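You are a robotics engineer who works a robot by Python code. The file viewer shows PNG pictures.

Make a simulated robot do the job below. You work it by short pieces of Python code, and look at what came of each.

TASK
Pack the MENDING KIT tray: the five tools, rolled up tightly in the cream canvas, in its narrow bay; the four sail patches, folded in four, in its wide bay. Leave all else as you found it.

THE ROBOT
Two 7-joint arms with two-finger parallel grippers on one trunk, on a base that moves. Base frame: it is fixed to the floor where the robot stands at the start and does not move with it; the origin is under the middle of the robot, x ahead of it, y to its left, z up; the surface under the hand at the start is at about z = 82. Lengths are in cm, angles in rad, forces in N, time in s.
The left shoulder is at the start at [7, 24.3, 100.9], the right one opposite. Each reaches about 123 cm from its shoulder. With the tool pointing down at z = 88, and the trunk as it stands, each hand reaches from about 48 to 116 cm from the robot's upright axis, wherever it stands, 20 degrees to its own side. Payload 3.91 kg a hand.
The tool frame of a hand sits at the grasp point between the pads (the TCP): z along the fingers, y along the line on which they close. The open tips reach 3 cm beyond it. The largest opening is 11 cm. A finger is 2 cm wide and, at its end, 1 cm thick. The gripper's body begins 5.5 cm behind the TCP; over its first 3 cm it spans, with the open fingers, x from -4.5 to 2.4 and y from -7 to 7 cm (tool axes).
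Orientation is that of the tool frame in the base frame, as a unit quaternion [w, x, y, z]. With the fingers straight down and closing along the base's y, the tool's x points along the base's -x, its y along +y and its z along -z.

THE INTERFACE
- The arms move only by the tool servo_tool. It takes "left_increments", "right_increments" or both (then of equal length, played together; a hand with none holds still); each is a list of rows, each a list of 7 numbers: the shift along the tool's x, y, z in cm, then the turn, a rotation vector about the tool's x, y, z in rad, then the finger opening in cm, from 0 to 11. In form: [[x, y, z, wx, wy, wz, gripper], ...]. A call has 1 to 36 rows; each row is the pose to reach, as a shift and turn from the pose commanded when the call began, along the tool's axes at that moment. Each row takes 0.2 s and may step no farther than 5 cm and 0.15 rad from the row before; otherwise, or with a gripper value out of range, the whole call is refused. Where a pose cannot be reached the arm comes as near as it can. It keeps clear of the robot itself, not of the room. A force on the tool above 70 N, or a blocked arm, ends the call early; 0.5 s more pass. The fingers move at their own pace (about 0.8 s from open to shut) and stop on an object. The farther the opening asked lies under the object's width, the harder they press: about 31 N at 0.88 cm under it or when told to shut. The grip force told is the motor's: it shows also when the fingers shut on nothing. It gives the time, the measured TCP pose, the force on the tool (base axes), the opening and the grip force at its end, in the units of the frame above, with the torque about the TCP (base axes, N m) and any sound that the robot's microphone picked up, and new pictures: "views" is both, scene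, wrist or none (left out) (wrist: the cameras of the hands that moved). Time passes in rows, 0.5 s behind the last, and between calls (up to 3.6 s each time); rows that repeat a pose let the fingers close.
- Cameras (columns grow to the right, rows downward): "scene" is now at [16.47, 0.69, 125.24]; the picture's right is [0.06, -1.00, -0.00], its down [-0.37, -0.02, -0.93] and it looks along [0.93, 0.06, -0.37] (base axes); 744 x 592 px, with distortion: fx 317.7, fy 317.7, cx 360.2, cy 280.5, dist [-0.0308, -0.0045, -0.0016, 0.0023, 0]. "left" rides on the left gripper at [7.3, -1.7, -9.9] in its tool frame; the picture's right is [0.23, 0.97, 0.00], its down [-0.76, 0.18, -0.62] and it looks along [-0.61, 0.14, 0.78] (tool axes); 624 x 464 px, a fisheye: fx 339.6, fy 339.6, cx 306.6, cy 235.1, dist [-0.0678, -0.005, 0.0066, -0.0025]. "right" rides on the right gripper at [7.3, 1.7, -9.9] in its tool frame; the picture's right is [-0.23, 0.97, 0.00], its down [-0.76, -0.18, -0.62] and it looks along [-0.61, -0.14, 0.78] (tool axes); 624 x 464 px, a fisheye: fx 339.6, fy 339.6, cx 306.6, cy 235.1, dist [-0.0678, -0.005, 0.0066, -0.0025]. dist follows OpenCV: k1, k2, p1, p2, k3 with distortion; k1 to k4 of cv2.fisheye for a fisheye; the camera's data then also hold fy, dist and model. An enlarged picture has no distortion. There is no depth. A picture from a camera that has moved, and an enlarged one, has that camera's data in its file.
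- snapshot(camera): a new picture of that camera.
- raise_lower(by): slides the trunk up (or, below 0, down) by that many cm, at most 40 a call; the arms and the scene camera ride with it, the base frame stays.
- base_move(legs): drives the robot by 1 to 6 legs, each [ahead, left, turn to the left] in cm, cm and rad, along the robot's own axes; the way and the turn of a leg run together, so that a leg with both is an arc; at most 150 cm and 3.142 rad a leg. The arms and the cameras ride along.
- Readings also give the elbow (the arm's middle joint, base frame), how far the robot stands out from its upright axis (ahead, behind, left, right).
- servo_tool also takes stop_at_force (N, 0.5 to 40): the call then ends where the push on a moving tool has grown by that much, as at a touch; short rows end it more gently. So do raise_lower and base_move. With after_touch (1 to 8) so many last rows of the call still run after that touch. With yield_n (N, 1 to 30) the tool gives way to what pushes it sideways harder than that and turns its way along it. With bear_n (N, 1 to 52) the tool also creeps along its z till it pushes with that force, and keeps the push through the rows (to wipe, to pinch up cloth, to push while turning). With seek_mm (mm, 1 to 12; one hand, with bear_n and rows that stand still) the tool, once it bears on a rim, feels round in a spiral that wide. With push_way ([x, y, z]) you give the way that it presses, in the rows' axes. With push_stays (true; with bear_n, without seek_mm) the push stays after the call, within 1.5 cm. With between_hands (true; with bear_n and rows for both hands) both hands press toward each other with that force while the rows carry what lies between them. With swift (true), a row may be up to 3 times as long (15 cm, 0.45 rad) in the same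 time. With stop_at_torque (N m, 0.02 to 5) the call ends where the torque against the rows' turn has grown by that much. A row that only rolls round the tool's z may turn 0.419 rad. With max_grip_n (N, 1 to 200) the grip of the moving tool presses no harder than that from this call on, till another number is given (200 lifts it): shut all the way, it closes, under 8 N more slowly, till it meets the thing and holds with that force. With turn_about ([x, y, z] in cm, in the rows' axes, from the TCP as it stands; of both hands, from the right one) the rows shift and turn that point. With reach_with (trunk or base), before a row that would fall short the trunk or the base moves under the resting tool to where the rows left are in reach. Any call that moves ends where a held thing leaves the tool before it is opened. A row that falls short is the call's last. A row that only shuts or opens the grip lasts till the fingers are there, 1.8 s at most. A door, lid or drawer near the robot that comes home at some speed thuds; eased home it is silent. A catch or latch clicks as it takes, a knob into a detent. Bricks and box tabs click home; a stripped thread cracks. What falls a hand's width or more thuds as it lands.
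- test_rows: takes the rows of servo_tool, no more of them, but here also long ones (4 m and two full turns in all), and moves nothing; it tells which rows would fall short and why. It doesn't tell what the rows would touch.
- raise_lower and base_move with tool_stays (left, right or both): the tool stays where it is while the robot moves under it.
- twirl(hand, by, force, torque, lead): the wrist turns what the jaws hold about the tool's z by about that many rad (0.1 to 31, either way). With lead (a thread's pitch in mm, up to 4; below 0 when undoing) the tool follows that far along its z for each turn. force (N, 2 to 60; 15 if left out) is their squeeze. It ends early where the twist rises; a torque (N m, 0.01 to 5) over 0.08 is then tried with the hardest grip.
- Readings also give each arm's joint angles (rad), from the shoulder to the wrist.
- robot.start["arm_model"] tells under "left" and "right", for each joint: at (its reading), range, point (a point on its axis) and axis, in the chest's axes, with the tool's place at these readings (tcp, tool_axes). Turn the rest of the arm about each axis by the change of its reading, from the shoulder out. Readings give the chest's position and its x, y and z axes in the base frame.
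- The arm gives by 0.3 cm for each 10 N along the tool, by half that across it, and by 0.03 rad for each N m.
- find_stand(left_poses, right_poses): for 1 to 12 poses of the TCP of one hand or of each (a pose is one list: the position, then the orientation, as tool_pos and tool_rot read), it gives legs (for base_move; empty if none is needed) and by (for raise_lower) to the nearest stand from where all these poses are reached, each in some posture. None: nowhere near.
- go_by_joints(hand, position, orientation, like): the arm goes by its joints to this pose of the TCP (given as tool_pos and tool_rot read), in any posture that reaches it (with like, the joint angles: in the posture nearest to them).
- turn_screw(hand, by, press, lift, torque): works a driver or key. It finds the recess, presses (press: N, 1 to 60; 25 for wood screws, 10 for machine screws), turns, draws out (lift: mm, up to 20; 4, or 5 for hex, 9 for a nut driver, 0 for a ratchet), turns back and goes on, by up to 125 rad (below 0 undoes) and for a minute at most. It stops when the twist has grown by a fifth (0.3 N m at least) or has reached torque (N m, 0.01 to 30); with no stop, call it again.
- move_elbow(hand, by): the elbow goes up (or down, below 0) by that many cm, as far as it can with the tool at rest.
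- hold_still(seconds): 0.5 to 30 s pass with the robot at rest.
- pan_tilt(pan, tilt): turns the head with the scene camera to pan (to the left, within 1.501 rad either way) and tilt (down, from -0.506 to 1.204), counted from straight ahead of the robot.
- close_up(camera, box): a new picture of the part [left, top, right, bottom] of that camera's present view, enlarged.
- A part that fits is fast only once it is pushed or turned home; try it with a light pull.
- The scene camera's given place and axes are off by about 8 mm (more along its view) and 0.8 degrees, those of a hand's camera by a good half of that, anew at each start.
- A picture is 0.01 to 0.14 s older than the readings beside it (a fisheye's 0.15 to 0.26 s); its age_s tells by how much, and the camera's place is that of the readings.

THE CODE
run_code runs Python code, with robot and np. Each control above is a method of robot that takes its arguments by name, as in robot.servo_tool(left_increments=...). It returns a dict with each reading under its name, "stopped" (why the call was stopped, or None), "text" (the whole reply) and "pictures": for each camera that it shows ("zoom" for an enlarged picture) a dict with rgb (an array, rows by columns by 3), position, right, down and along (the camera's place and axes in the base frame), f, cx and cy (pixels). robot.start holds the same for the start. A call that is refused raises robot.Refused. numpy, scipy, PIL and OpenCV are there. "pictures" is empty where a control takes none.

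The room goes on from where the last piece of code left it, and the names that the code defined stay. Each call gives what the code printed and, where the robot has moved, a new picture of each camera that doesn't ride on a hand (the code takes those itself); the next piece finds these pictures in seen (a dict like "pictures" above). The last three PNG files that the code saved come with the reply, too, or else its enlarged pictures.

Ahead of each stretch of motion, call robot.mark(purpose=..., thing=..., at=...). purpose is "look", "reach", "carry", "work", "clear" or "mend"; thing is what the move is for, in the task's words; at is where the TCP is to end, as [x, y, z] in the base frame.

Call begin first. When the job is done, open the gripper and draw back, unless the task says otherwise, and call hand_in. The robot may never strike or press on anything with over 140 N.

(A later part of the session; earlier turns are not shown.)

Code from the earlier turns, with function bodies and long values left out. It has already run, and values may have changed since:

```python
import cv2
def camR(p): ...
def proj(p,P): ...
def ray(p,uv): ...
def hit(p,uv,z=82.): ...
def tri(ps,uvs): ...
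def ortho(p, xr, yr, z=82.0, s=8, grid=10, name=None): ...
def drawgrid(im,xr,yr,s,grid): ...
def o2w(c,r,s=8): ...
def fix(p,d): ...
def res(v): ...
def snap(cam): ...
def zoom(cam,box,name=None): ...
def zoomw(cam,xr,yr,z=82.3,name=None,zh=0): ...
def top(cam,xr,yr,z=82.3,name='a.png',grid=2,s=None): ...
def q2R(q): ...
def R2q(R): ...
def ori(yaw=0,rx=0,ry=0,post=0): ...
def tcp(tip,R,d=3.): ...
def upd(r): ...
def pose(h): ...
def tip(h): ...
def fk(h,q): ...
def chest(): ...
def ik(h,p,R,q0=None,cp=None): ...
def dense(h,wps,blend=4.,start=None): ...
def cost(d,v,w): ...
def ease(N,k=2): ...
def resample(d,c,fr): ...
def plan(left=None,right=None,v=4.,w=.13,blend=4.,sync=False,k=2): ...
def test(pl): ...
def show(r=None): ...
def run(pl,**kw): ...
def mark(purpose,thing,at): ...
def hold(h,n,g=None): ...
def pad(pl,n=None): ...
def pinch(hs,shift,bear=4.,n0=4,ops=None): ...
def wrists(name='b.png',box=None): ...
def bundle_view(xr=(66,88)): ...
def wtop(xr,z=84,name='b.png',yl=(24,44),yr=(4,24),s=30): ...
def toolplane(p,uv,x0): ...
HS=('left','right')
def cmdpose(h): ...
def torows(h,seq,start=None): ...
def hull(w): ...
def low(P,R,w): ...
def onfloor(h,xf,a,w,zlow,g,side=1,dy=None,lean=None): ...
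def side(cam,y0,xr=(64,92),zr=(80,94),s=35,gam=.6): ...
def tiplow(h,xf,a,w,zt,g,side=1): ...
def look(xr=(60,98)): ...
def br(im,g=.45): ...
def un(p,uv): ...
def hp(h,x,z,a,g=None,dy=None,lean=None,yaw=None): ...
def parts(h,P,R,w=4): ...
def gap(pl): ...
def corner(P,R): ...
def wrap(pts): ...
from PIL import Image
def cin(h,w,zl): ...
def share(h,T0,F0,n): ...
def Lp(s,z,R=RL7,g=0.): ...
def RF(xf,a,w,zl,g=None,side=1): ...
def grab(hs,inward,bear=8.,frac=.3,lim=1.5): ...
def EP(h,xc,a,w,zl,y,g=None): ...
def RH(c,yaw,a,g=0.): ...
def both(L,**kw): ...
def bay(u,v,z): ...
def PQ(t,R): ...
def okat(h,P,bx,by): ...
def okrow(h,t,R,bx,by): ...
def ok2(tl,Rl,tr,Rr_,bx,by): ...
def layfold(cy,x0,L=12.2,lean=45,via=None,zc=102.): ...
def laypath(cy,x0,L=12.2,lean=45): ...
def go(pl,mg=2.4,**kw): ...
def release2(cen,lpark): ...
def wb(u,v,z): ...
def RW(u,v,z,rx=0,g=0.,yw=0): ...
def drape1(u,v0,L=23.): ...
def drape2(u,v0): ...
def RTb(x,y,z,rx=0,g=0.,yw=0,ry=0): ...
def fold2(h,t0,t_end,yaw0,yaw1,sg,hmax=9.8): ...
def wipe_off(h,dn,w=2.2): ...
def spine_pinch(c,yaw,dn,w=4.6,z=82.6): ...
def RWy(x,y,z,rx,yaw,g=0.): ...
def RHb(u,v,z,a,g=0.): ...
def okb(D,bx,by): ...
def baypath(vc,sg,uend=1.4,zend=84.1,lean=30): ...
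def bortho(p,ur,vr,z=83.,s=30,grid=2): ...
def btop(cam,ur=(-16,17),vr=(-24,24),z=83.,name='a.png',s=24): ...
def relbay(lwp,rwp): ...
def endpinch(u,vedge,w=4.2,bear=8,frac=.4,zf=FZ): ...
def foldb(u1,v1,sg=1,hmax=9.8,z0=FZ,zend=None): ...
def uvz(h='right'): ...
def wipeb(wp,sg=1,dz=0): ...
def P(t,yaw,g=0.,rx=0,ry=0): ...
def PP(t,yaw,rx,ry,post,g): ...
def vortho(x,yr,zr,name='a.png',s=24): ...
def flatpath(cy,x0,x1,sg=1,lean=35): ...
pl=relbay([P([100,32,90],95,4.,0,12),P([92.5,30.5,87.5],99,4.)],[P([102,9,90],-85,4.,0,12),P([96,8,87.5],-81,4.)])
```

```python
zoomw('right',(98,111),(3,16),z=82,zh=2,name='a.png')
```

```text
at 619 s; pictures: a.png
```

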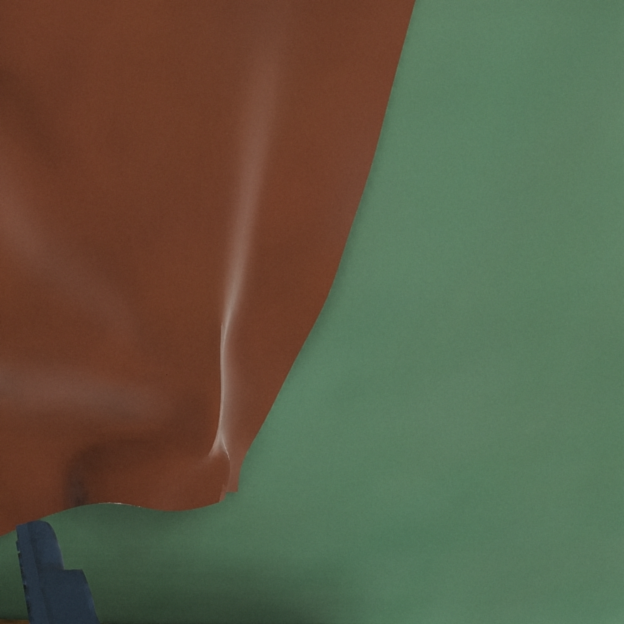

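```python
def cpinch(tl,tr,zf=82.0):
    tl=np.array(tl,float); tr=np.array(tr,float); d=tl-tr; yw=np.degrees(np.arctan2(d[1],d[0]))-90
    pl=plan(left=[P([*tl,zf+2],90+yw,4.),P([*tl,zf+.6],90+yw,4.)],right=[P([*tr,zf+2],-90+yw,4.),P([*tr,zf+.6],-90+yw,4.)],v=2,blend=1,sync=True)
    go(pad(pl,len(pl['left'])+1))
    n=np.array([np.cos(np.radians(yw)),np.sin(np.radians(yw)),0])
    grab(HS,{'left':n,'right':n},bear=8,frac=0)
    a,b=tip('left'),tip('right'); return (a+b)/2,yw,np.linalg.norm(a-b)/2
cen,yw,SP=cpinch((91.9,30.2),(95.8,7.7)); print(cen,yw,SP)
wrists('b.png')
```

```text
rows 6 gap 4.8 every row is in reach
t 620.6 l tip [91.91 30.21 82.57] open 3.98 grip 0.1 F [-0.5, -0.5, 1.0] | r tip [95.81  7.68 82.51] open 3.98 grip 0.0 F [0.3, 0.5, 0.3] stopped: None
    ["left joints allow a turn about the tool's z of: [2.618, -3.316]", "right joints allow a turn about the tool's z of: [3.665, -2.443]"]
t 621.6 l tip [91.97 30.22 82.19] open 3.98 grip 0.0 F [-0.5, 0.3, 8.7] | r tip [95.88  7.68 82.17] open 3.98 grip 0.0 F [0.4, -1.1, 8.2] stopped: None
    ['left_mean force: [-0.58, -0.19, 3.53]', 'right_mean force: [0.47, -0.3, 3.96]', "left joints allow a turn about the tool's z of: [2.618, -3.316]", "right joints allow a turn about the tool's z of: [3.665, -2.443]"]
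{'left': (-1.98, array([0. , 0.8, 7.7])), 'right': (-0.08, array([ 0.1, -1.6,  7.9]))}
t 622.4 l tip [92.   30.2  82.18] open 3.98 grip 0.0 F [-2.6, 0.2, 8.0] | r tip [95.88  7.69 82.18] open 3.98 grip 0.1 F [0.4, -1.0, 5.6] stopped: None
    ['left_mean force: [-1.84, -0.44, 5.71]', 'right_mean force: [-0.32, -1.07, 6.1]', "left joints allow a turn about the tool's z of: [2.618, -3.316]", "right joints allow a turn about the tool's z of: [3.665, -2.443]"]
{'left': (1.58, array([-2.1,  0.7,  7. ])), 'right': (-0.03, array([ 0.1, -1.5,  5.3]))}
t 623.3 l tip [91.98 30.21 82.19] open 3.98 grip 0.1 F [-0.6, 0.0, 5.5] | r tip [95.89  7.68 82.17] open 3.98 grip 0.4 F [-0.4, -1.6, 8.9] stopped: None
    ['left_mean force: [-0.59, -0.5, 5.46]', 'right_mean force: [0.51, 0.53, 6.35]', "left joints allow a turn about the tool's z of: [2.618, -3.316]", "right joints allow a turn about the tool's z of: [3.665, -2.443]"]
t 630.9 l tip [91.96 30.19 82.19] open 0.31 grip 5.7 F [-1.4, 0.4, 7.4] | r tip [95.88  7.65 82.18] open 0.34 grip 5.6 F [0.4, 0.8, 7.6] stopped: None
    ['left_mean force: [-1.03, 0.23, 7.91]', 'right_mean force: [0.39, 0.7, 7.81]', "left joints allow a turn about the tool's z of: [2.618, -3.316]", "right joints allow a turn about the tool's z of: [3.665, -2.443]"]
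[93.921 18.922 82.185] 9.833563964207102 11.437027561419152
at 631 s; pictures: scene, b.png
```

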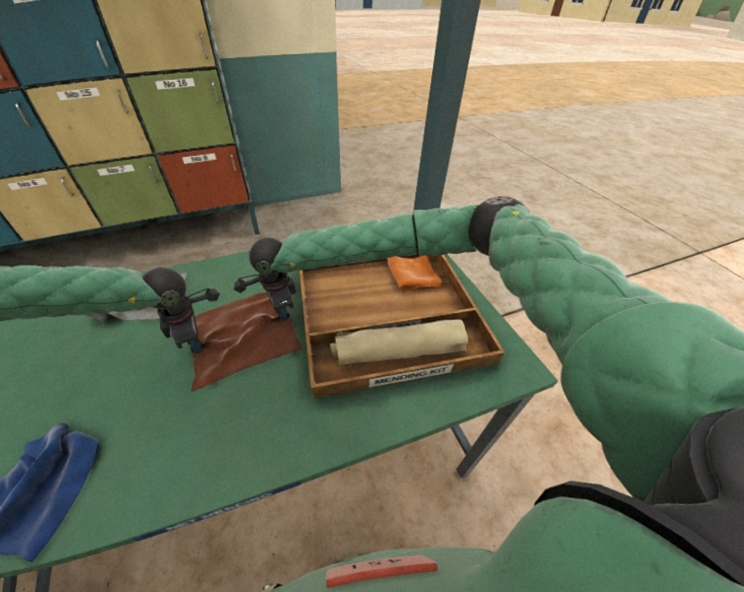

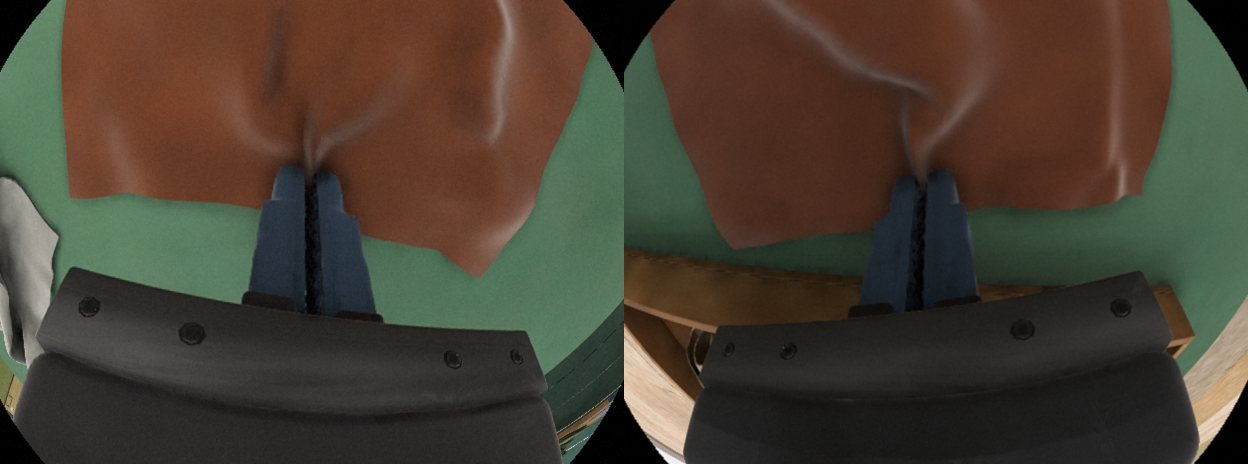

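```python
mark('carry','brown sail patch',wb(-2,-16.5,87))
SP=11.9; a=RH([cen[0],cen[1],94],yw,0); SP=12.1
vc=-4.6
r=go(both([a,RH([cen[0]-2,cen[1]-3,104],yw-2,0),RH([78,-12,104],-3,0),RHb(-21,vc,102,0)],v=3.2,blend=5,k=3))
zoomw('scene',(66,80),(-42,-6),z=88,zh=16,name='a.png'); wrists('b.png')
```

```text
rows 24 gap 4.9 every row is in reach
t 636.8 l tip [ 75.75 -11.7  101.91] open 0.31 grip 5.4 F [-0.9, -0.6, 0.2] | r tip [ 73.03 -35.61 101.87] open 0.31 grip 5.6 F [0.2, 0.1, -0.2] stopped: None
    ["left joints allow a turn about the tool's z of: [2.967, -2.967]", "right joints allow a turn about the tool's z of: [3.491, -2.269]"]
at 637 s; pictures: scene, a.png, b.png
```

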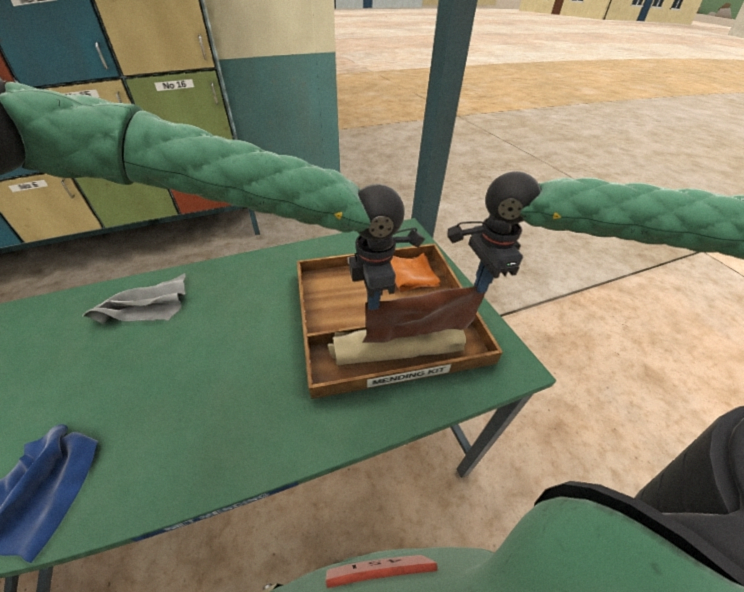

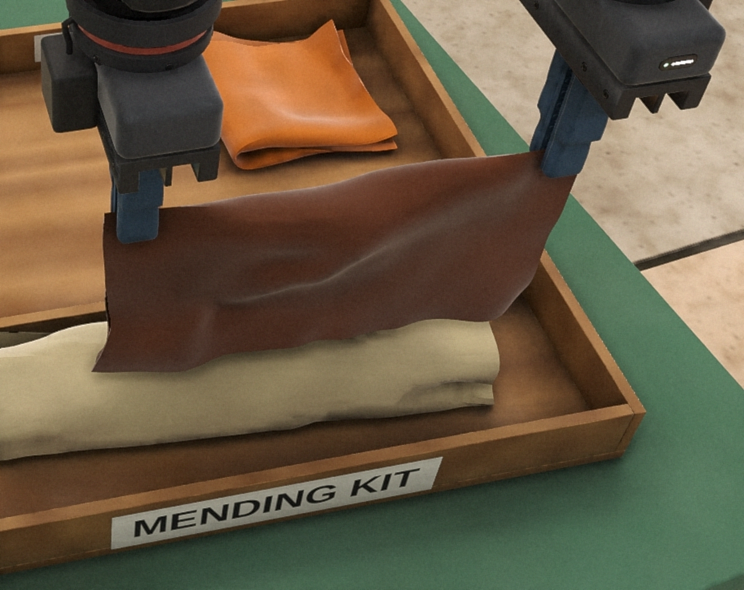

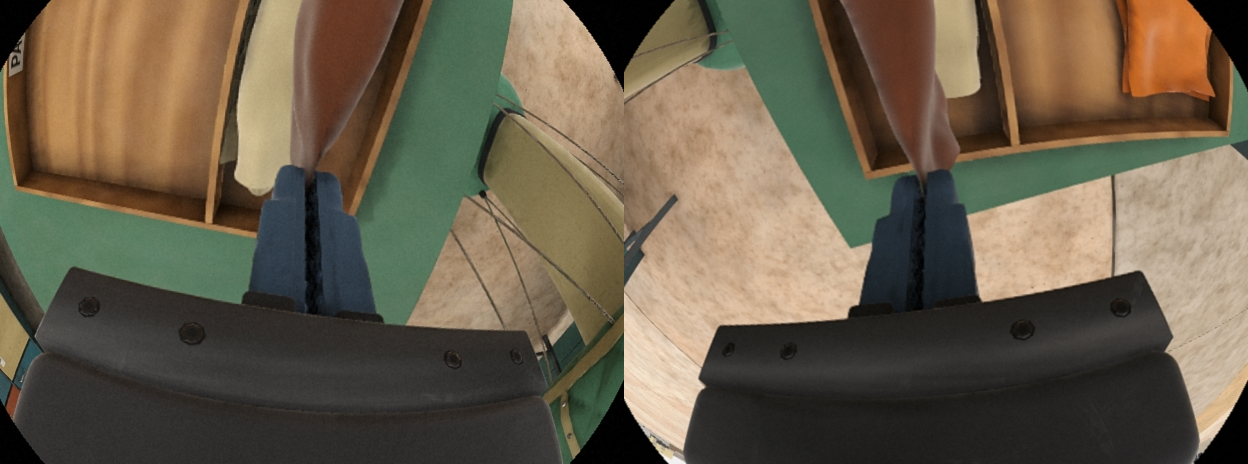

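```python
def nearpath(vc,uend=-2.,lean=28):
    return [RHb(-19,vc,99.5,0),RHb(-15.5,vc,96.6,3),RHb(-11.5,vc,94,8),RHb(-7.2,vc,90.8,16),RHb(uend-1.9,vc,86.6,lean-4),RHb(uend,vc,84.2,lean)]
r=go(both(nearpath(vc),v=1.8,w=.1,blend=2.5,k=3))
btop('scene',name='a.png')
Image.fromarray(np.hstack([btop('left',(-18,4),(0,16),83,None,34),btop('right',(-18,4),(-25,-9),83,None,34)])).save('b.png'); wrists('c.png')
```

```text
rows 19 gap 6.1 every row is in reach
t 642.2 l tip [ 94.7  -13.57  84.09] open 0.31 grip 5.4 F [-0.5, 0.3, 0.6] | r tip [ 92.16 -37.64  84.25] open 0.31 grip 4.8 F [0.3, -0.1, 0.1] stopped: None
    ["left joints allow a turn about the tool's z of: [2.269, -3.84]", "right joints allow a turn about the tool's z of: [4.014, -1.92]"]
at 642 s; pictures: scene, a.png, b.png, c.png
```

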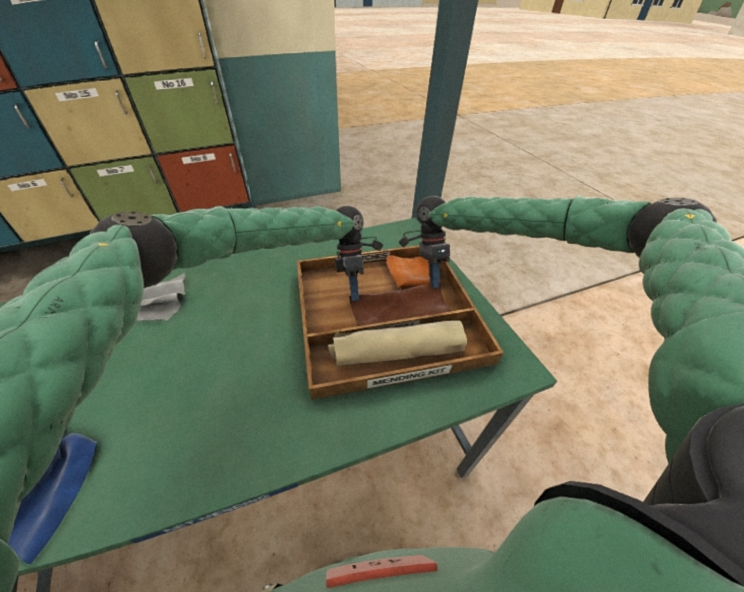

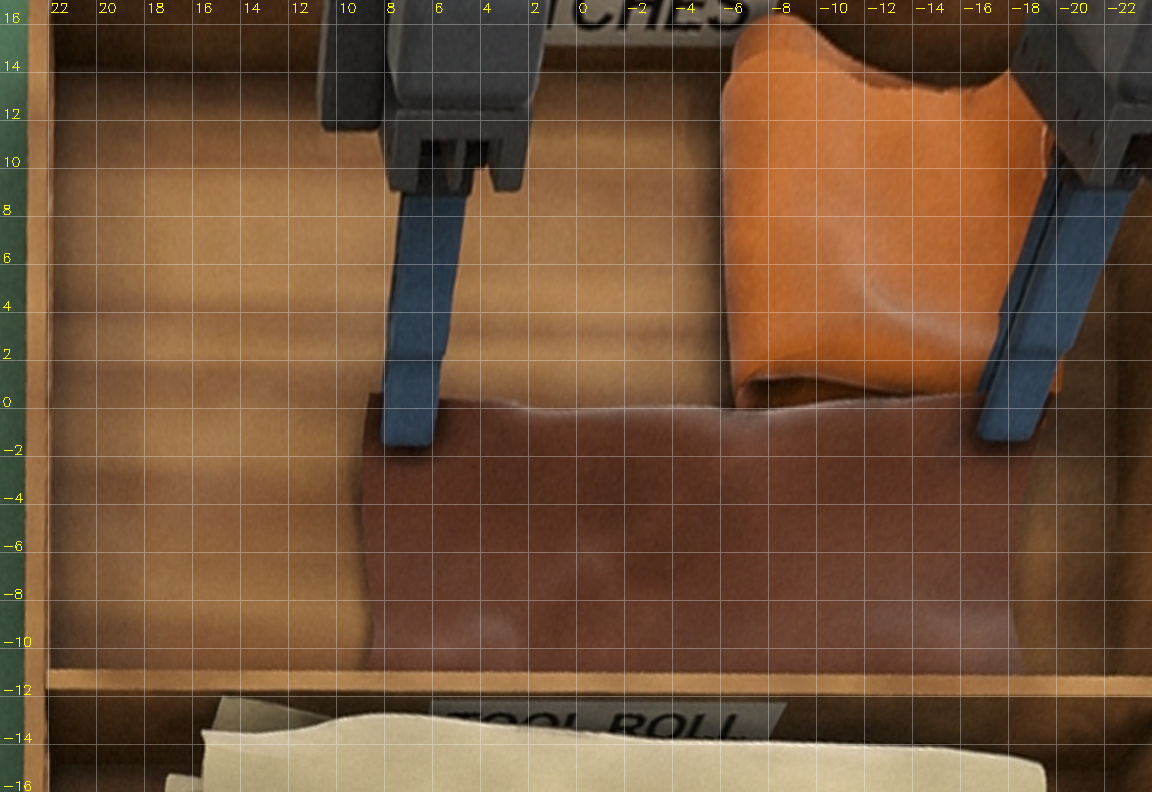

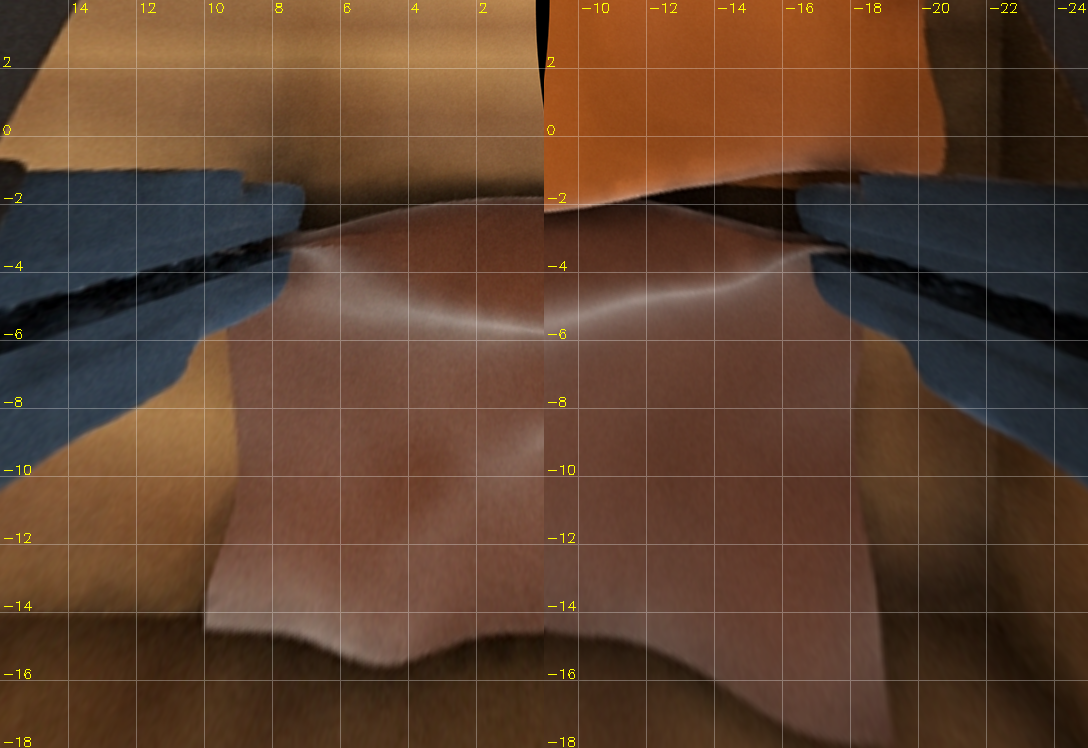

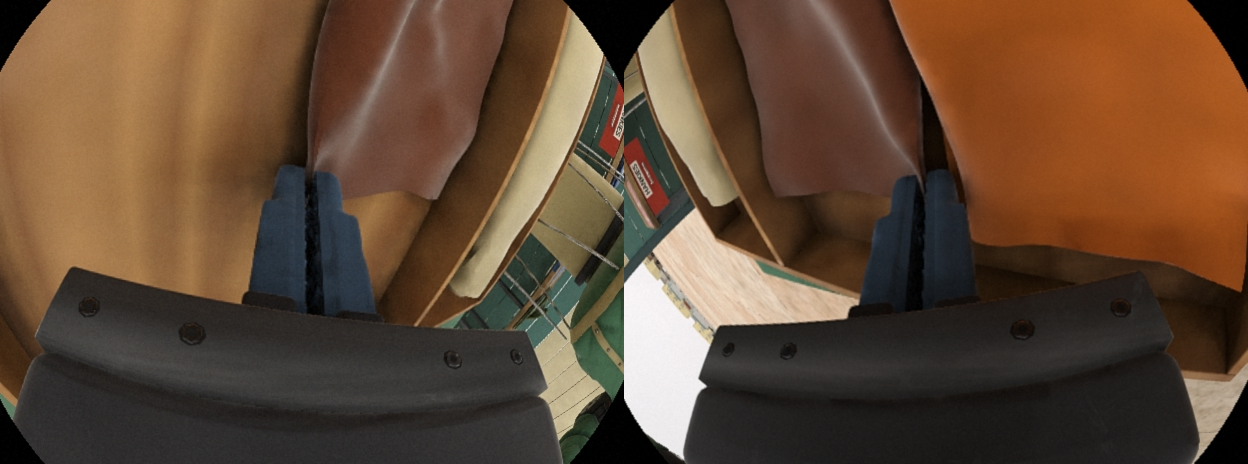

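```python
a=RHb(-1.2,vc,84.2,28); b=RHb(-.6,vc,84.9,28)
r=go(both([{'left':a['left'],'right':b['right']}],v=.6,k=1))
mark('reach','brown sail patch: end of the strip',RW(-6.5,8,85.5)[0])
pl=relbay([P([100,5,98],90,4.),P([104,26,98],100,4.)],
          [RW(-1,-12,92,0,3.,45),RW(-6.5,4,91,0,4.2,10),RW(-6.5,8.5,86.7,0,4.2)])
r=go(pl)
btop('scene',name='a.png'); btop('right',(-18,3),(-8,18),83,'b.png',36); wrists('c.png')
```

```text
rows 4 gap 6.2 every row is in reach
t 643.4 l tip [ 95.55 -13.69  84.23] open 0.31 grip 5.6 F [-0.1, 0.2, 0.2] | r tip [ 93.47 -37.88  84.96] open 0.31 grip 5.5 F [0.0, 0.2, 0.2] stopped: None
    ["left joints allow a turn about the tool's z of: [2.269, -3.84]", "right joints allow a turn about the tool's z of: [4.014, -1.92]"]
rows 19 gap 6.3 every row is in reach
t 648.2 l tip [103.94  26.04  98.01] open 4.03 grip 0.0 F [-0.9, -0.5, 0.4] | r tip [ 90.37 -12.09  86.65] open 4.21 grip 0.1 F [0.3, -0.1, 0.2] stopped: None
    ["left joints allow a turn about the tool's z of: [2.443, -3.491]", "right joints allow a turn about the tool's z of: [1.92, -4.189]"]
at 648 s; pictures: scene, a.png, b.png, c.png
```

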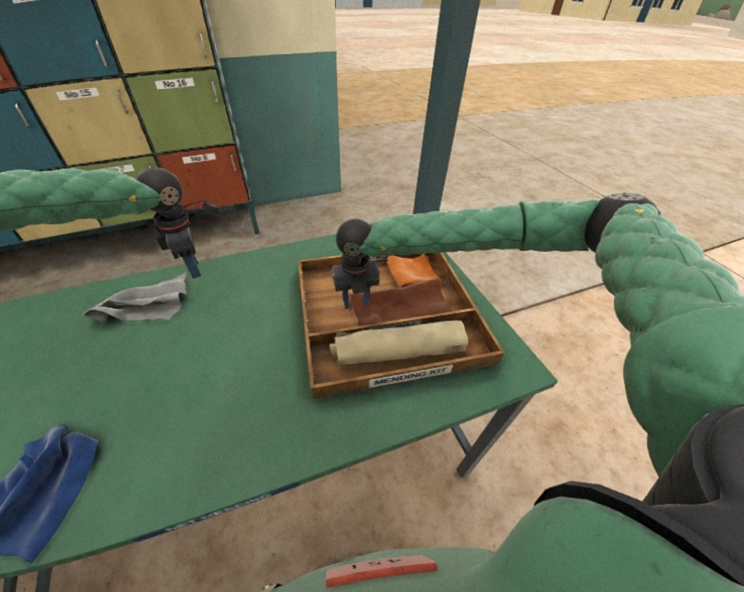

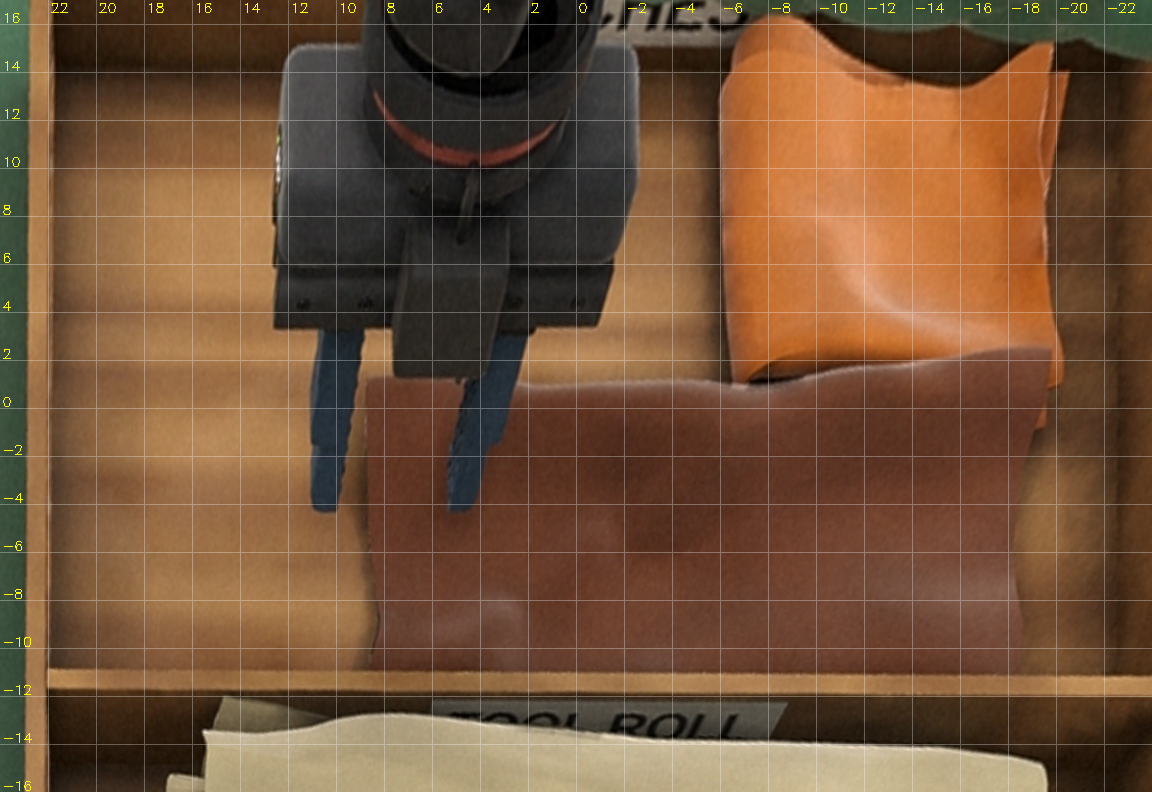

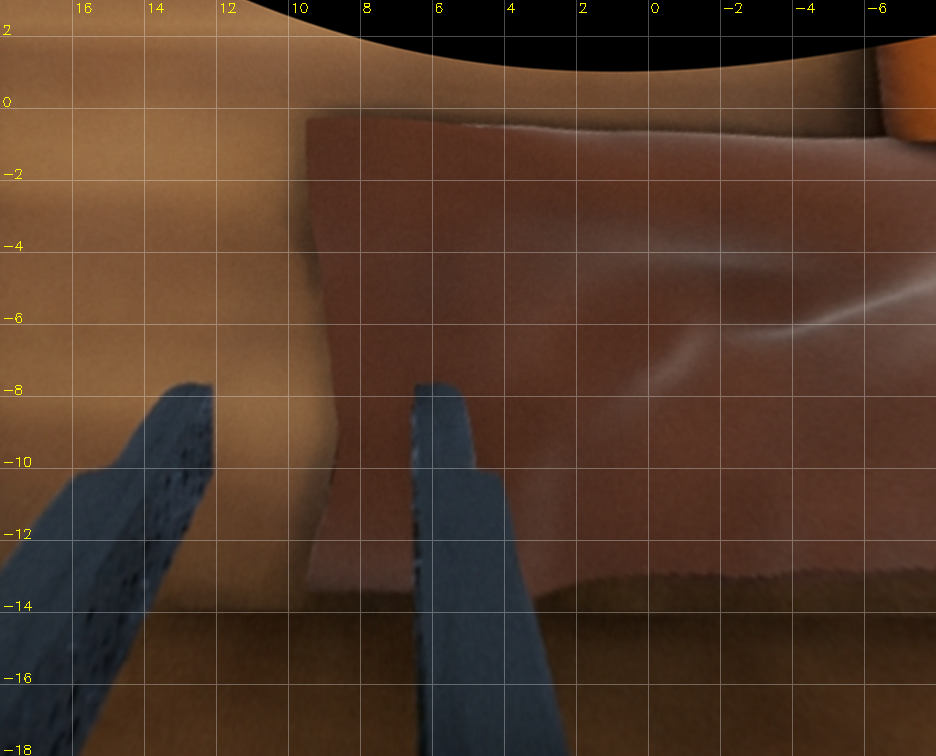

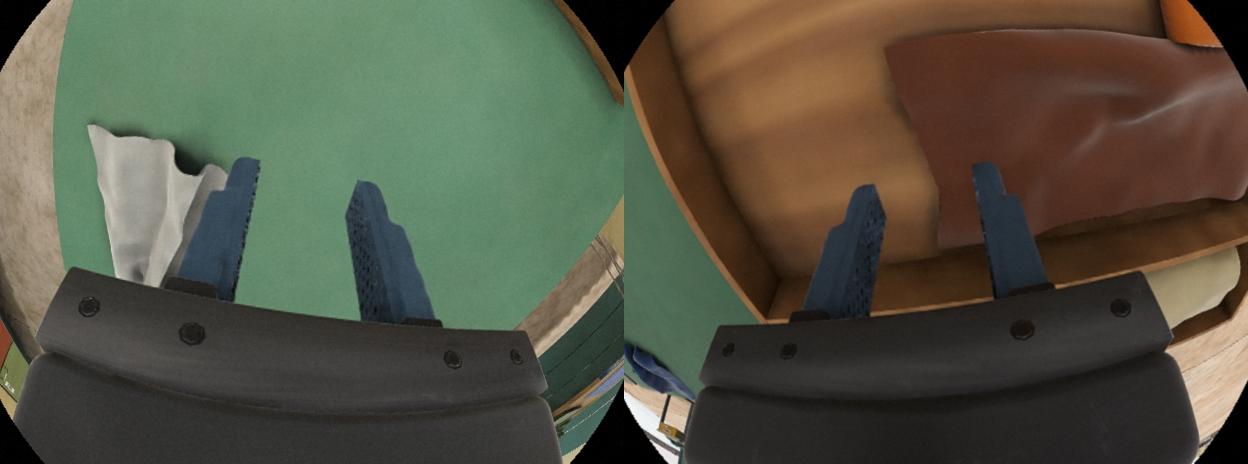

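```python
endpinch(-6.7,9.15,w=4.4)
zoom('right',[170,60,470,280],'a.png'); btop('scene',(-14,6),(-24,16),name='b.png')
```

```text
rows 6 gap 27.9 every row is in reach
t 649.6 l tip [103.96  26.01  97.98] open 4.03 grip 0.1 F [-0.7, -0.5, 0.3] | r tip [ 90.1  -13.38  83.32] open 4.21 grip 0.0 F [0.4, 0.0, 0.2] stopped: None
    ["right joints allow a turn about the tool's z of: [1.92, -4.189]"]
t 650.8 l tip [103.94  26.02  97.97] open 4.03 grip 0.0 F [-0.8, -0.5, 0.4] | r tip [ 90.09 -13.37  82.92] open 4.21 grip 0.0 F [-2.4, -1.4, 9.7] stopped: None
    ['left_mean force: [-0.71, -0.36, 0.27]', 'right_mean force: [-0.39, -0.28, 4.68]', "right joints allow a turn about the tool's z of: [1.92, -4.189]"]
{'right': (-0.15, array([-2.8, -1.4,  9.5]))}
t 652.7 l tip [103.95  26.04  97.98] open 4.03 grip 0.1 F [-0.9, -0.5, 0.2] | r tip [ 89.9  -15.07  83.04] open 0.86 grip 10.3 F [-0.1, 2.0, 8.6] stopped: None
    ['left_mean force: [-0.73, -0.47, 0.4]', 'right_mean force: [0.14, 2.25, 8.34]', "right joints allow a turn about the tool's z of: [1.92, -4.189]"]
uv -6.6477781796657665 5.535769752860045 0.86
at 653 s; pictures: scene, a.png, b.png
```

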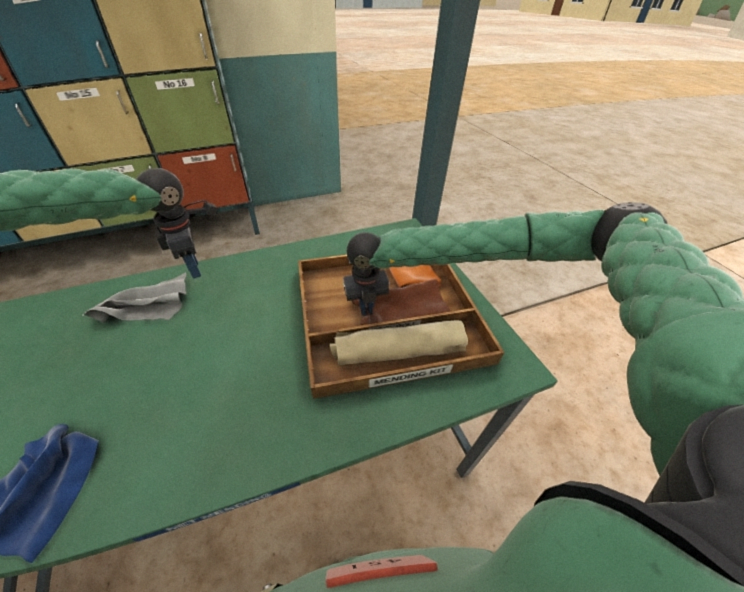

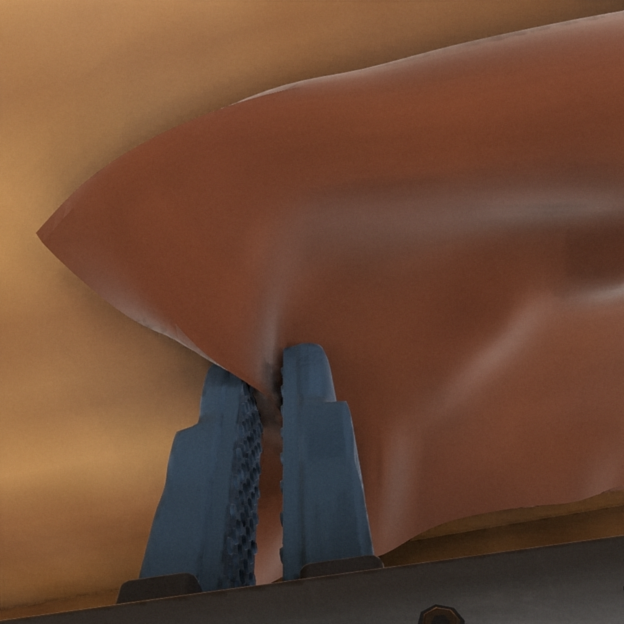

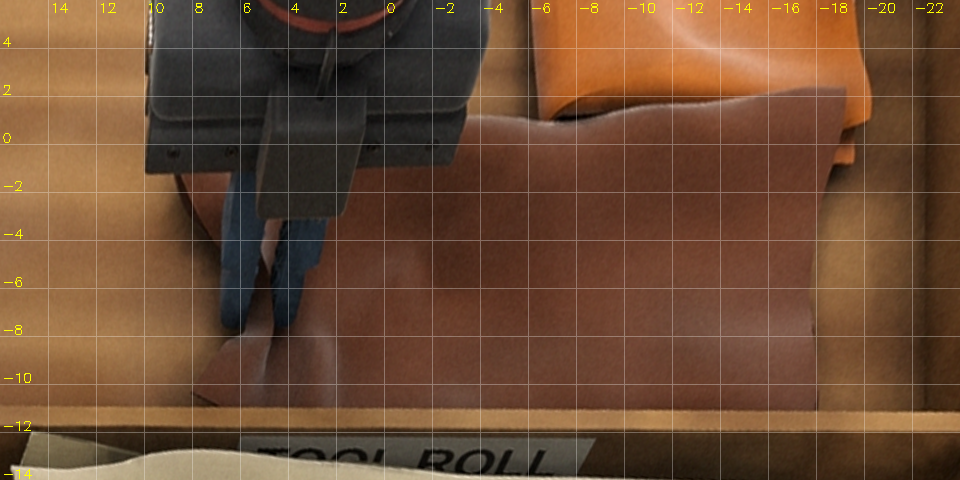

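```python
mark('work','brown sail patch: fold in four',RW(-6.6,-14.4,84.7,25)[0])
r=go(foldb(-6.6,-14.4,hmax=9.5))
btop('scene',(-14,8),(-24,6),name='a.png',s=32); btop('right',(-18,4),(-24,0),83.5,'b.png',36); 
```

```text
rows 16 gap 30.4 every row is in reach
t 657.1 l tip [103.95  25.95  97.99] open 4.03 grip 0.1 F [-0.7, -0.2, 0.4] | r tip [ 87.62 -34.92  84.55] open 0.44 grip 30.9 F [0.2, -0.4, 0.0] stopped: None
    ["right joints allow a turn about the tool's z of: [2.443, -3.491]"]
at 657 s; pictures: scene, a.png, b.png
```

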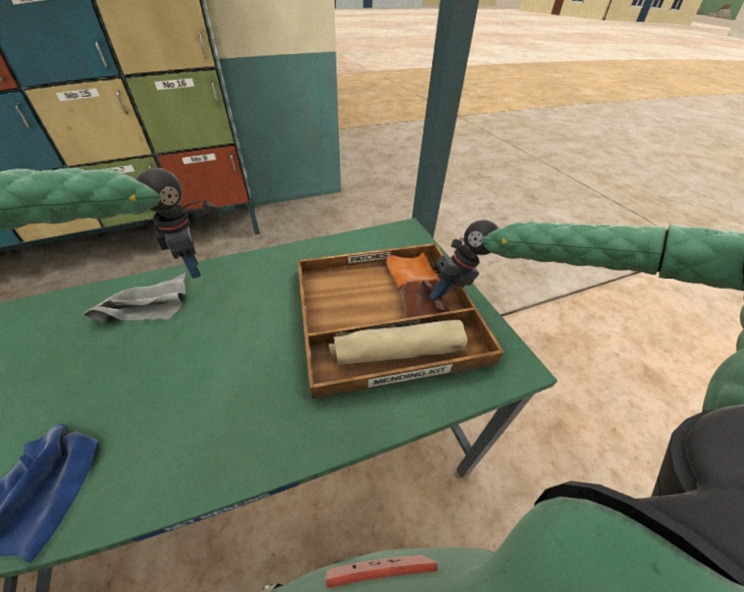

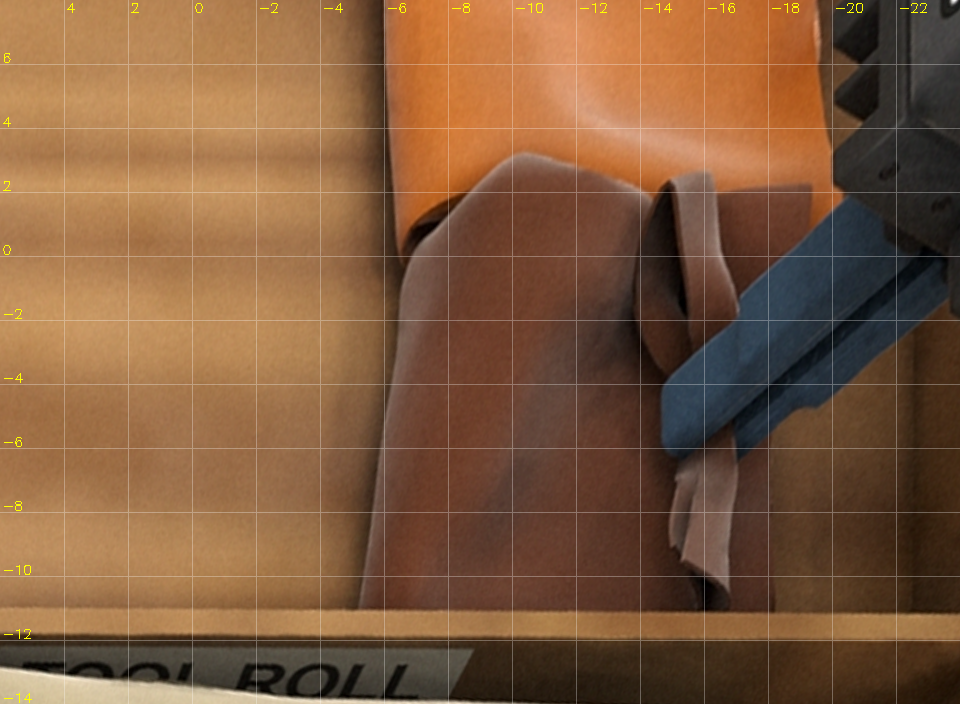

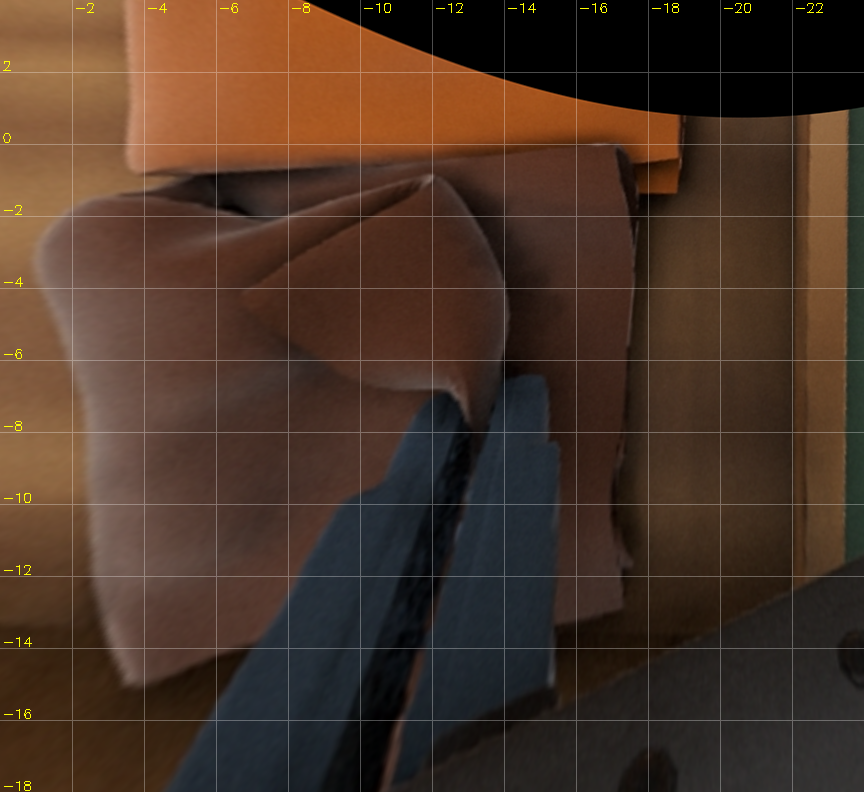

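```python
def wiperows(D=4.4):
    u,v,z=uvz(); k=D/4.
    return [RW(u,v-d*k,zz,a,g) for d,zz,g,a in [(.3,84.5,1.3,25),(.9,84.4,2.2,20),(1.8,83.9,2.2,13),(2.9,83.6,2.,6),(3.7,83.6,1.8,0),(4.0,83.8,1.8,-3),(4.0,85,1.8,-4),(3.8,88,1.8,-3),(3,91,1.8,0),(2.5,92,1.8,0)]]
r=go({'right':wiperows(4.4)})
btop('scene',(-14,17),(-24,6),name='a.png',s=28); btop('right',(-18,4),(-24,0),83.5,'b.png',36); 
```

```text
rows 10 gap 51.9 every row is in reach
t 659.7 l tip [103.97  25.93  97.97] open 4.03 grip 0.1 F [-0.7, -0.1, 0.6] | r tip [ 87.38 -37.63  92.05] open 1.85 grip 0.1 F [0.1, 0.2, 0.3] stopped: None
    ["right joints allow a turn about the tool's z of: [2.094, -3.665]"]
at 660 s; pictures: scene, a.png, b.png
```

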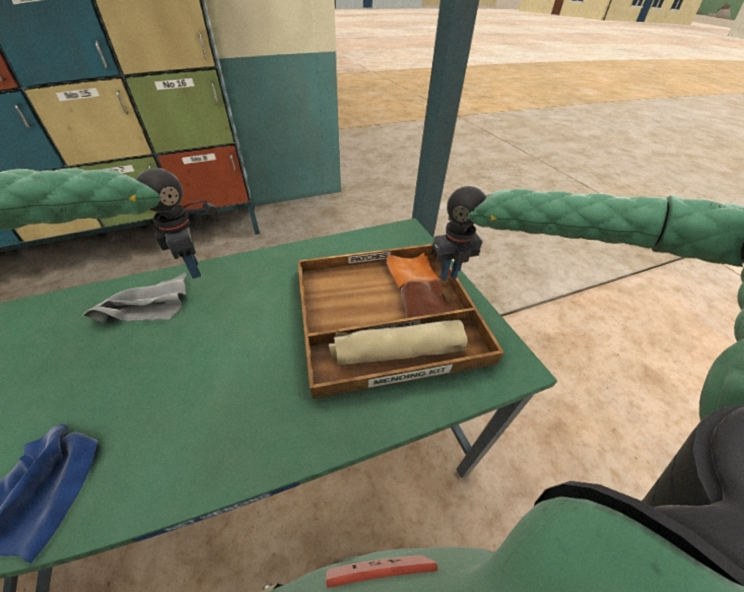

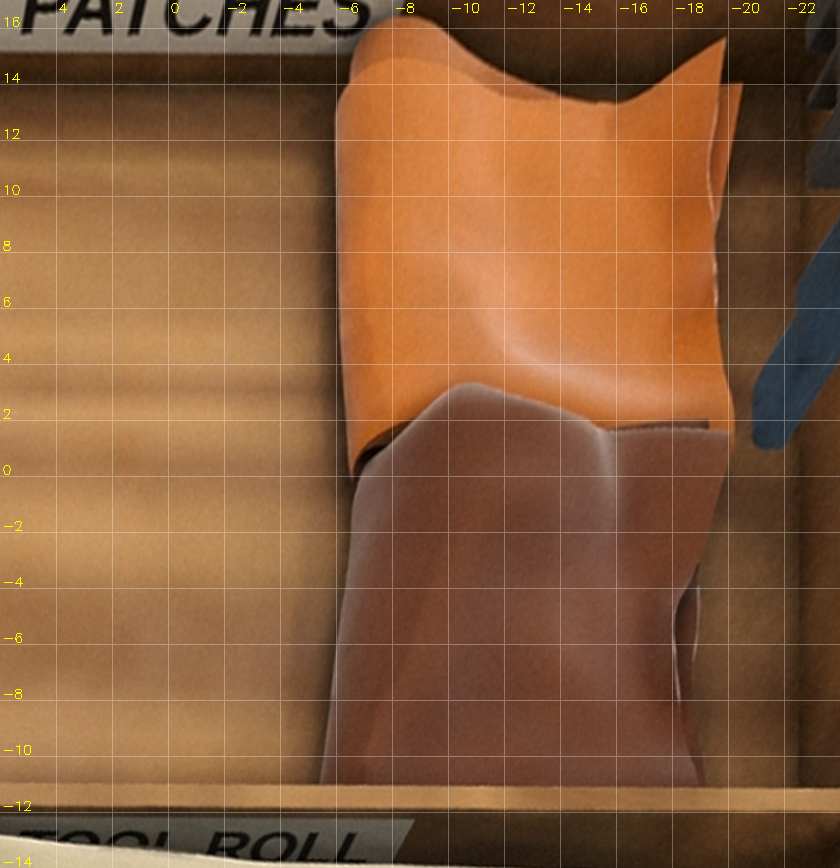

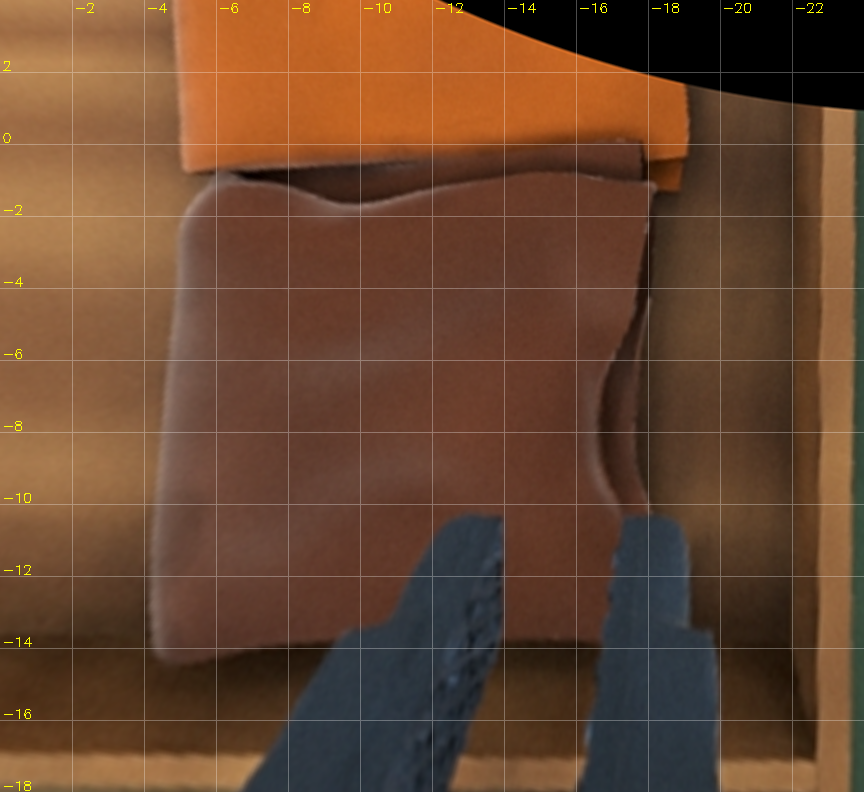

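```python
mark('work','folded sail patches: make room',RW(-.3,-7.4,83.4)[0])
pl=plan(right=[RW(-3,-8,92,0,7.,50),RW(-.3,-2,88.5,0,11.,90),RW(-.3,-2,83.4,0,11.,90)],v=3.2,w=.14,blend=2)
pl['right']+=[RW(-.3,v,83.4,0,11.,90) for v in (-2.6,-3.6,-4.7,-5.8,-6.8,-7.4,-7.5)]
r=go(pl)
btop('scene',(-14,17),(-24,6),name='a.png',s=28); wrists('b.png')
```

```text
rows 22 gap 33.2 every row is in reach
t 664.3 l tip [103.96  25.96  97.98] open 4.03 grip 0.0 F [-1.0, -0.2, 0.5] | r tip [ 94.78 -28.66  83.47] open 10.97 grip 0.1 F [-0.1, 0.6, 0.1] stopped: None
    ["right joints allow a turn about the tool's z of: [3.665, -2.269]"]
at 664 s; pictures: scene, a.png, b.png
```

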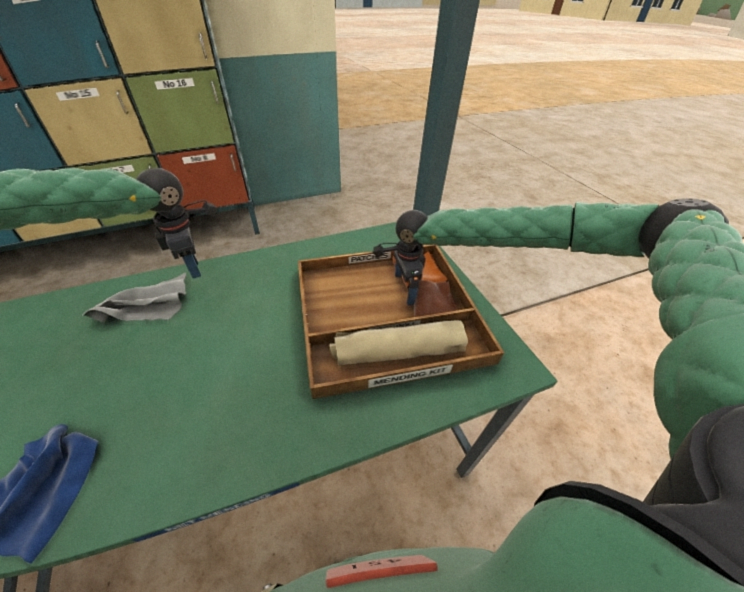

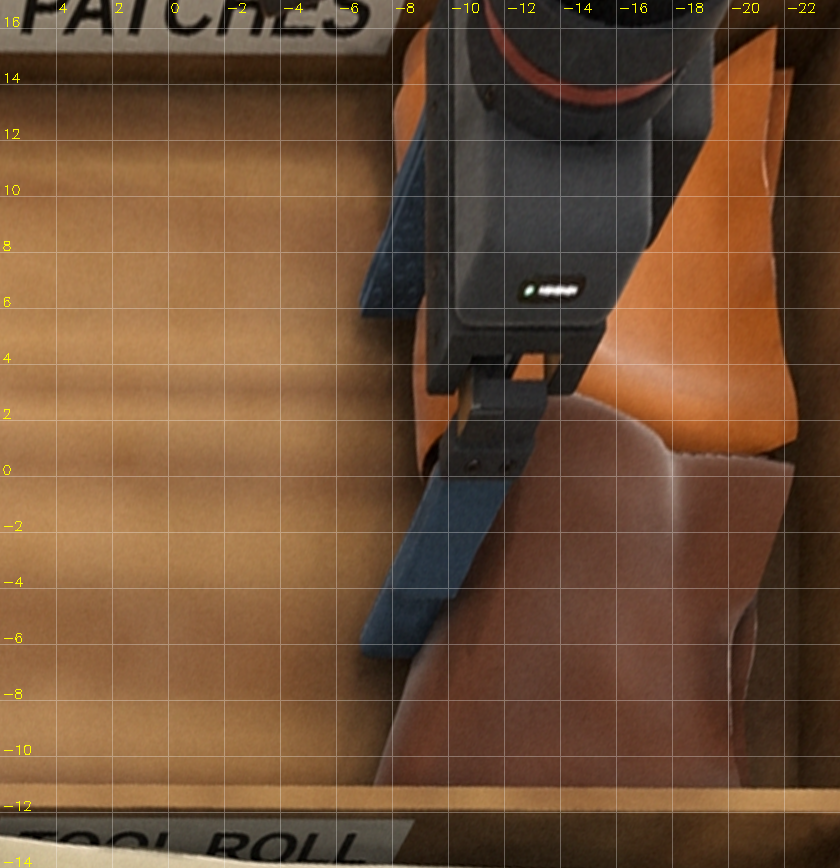

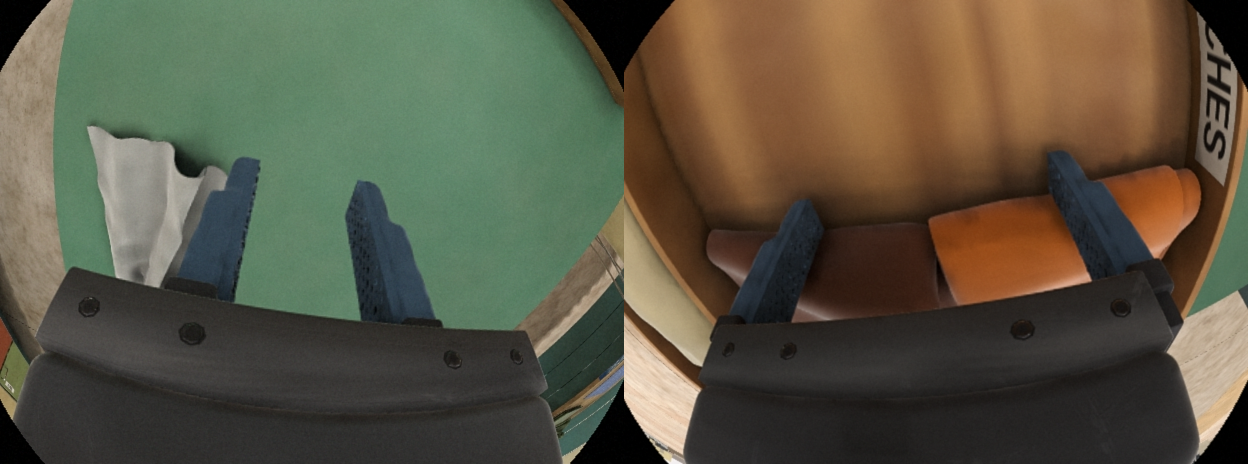

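```python
pa=zoomw('scene',(101,128),(31,65),z=82,zh=3,name='a.png')
pb=zoom('left',[60,90,260,300],'b.png')
ortho(pa,(100,130),(30,66),z=82.4,s=28,grid=2,name='c.png')
```

```text
at 664 s; pictures: a.png, b.png, c.png
```

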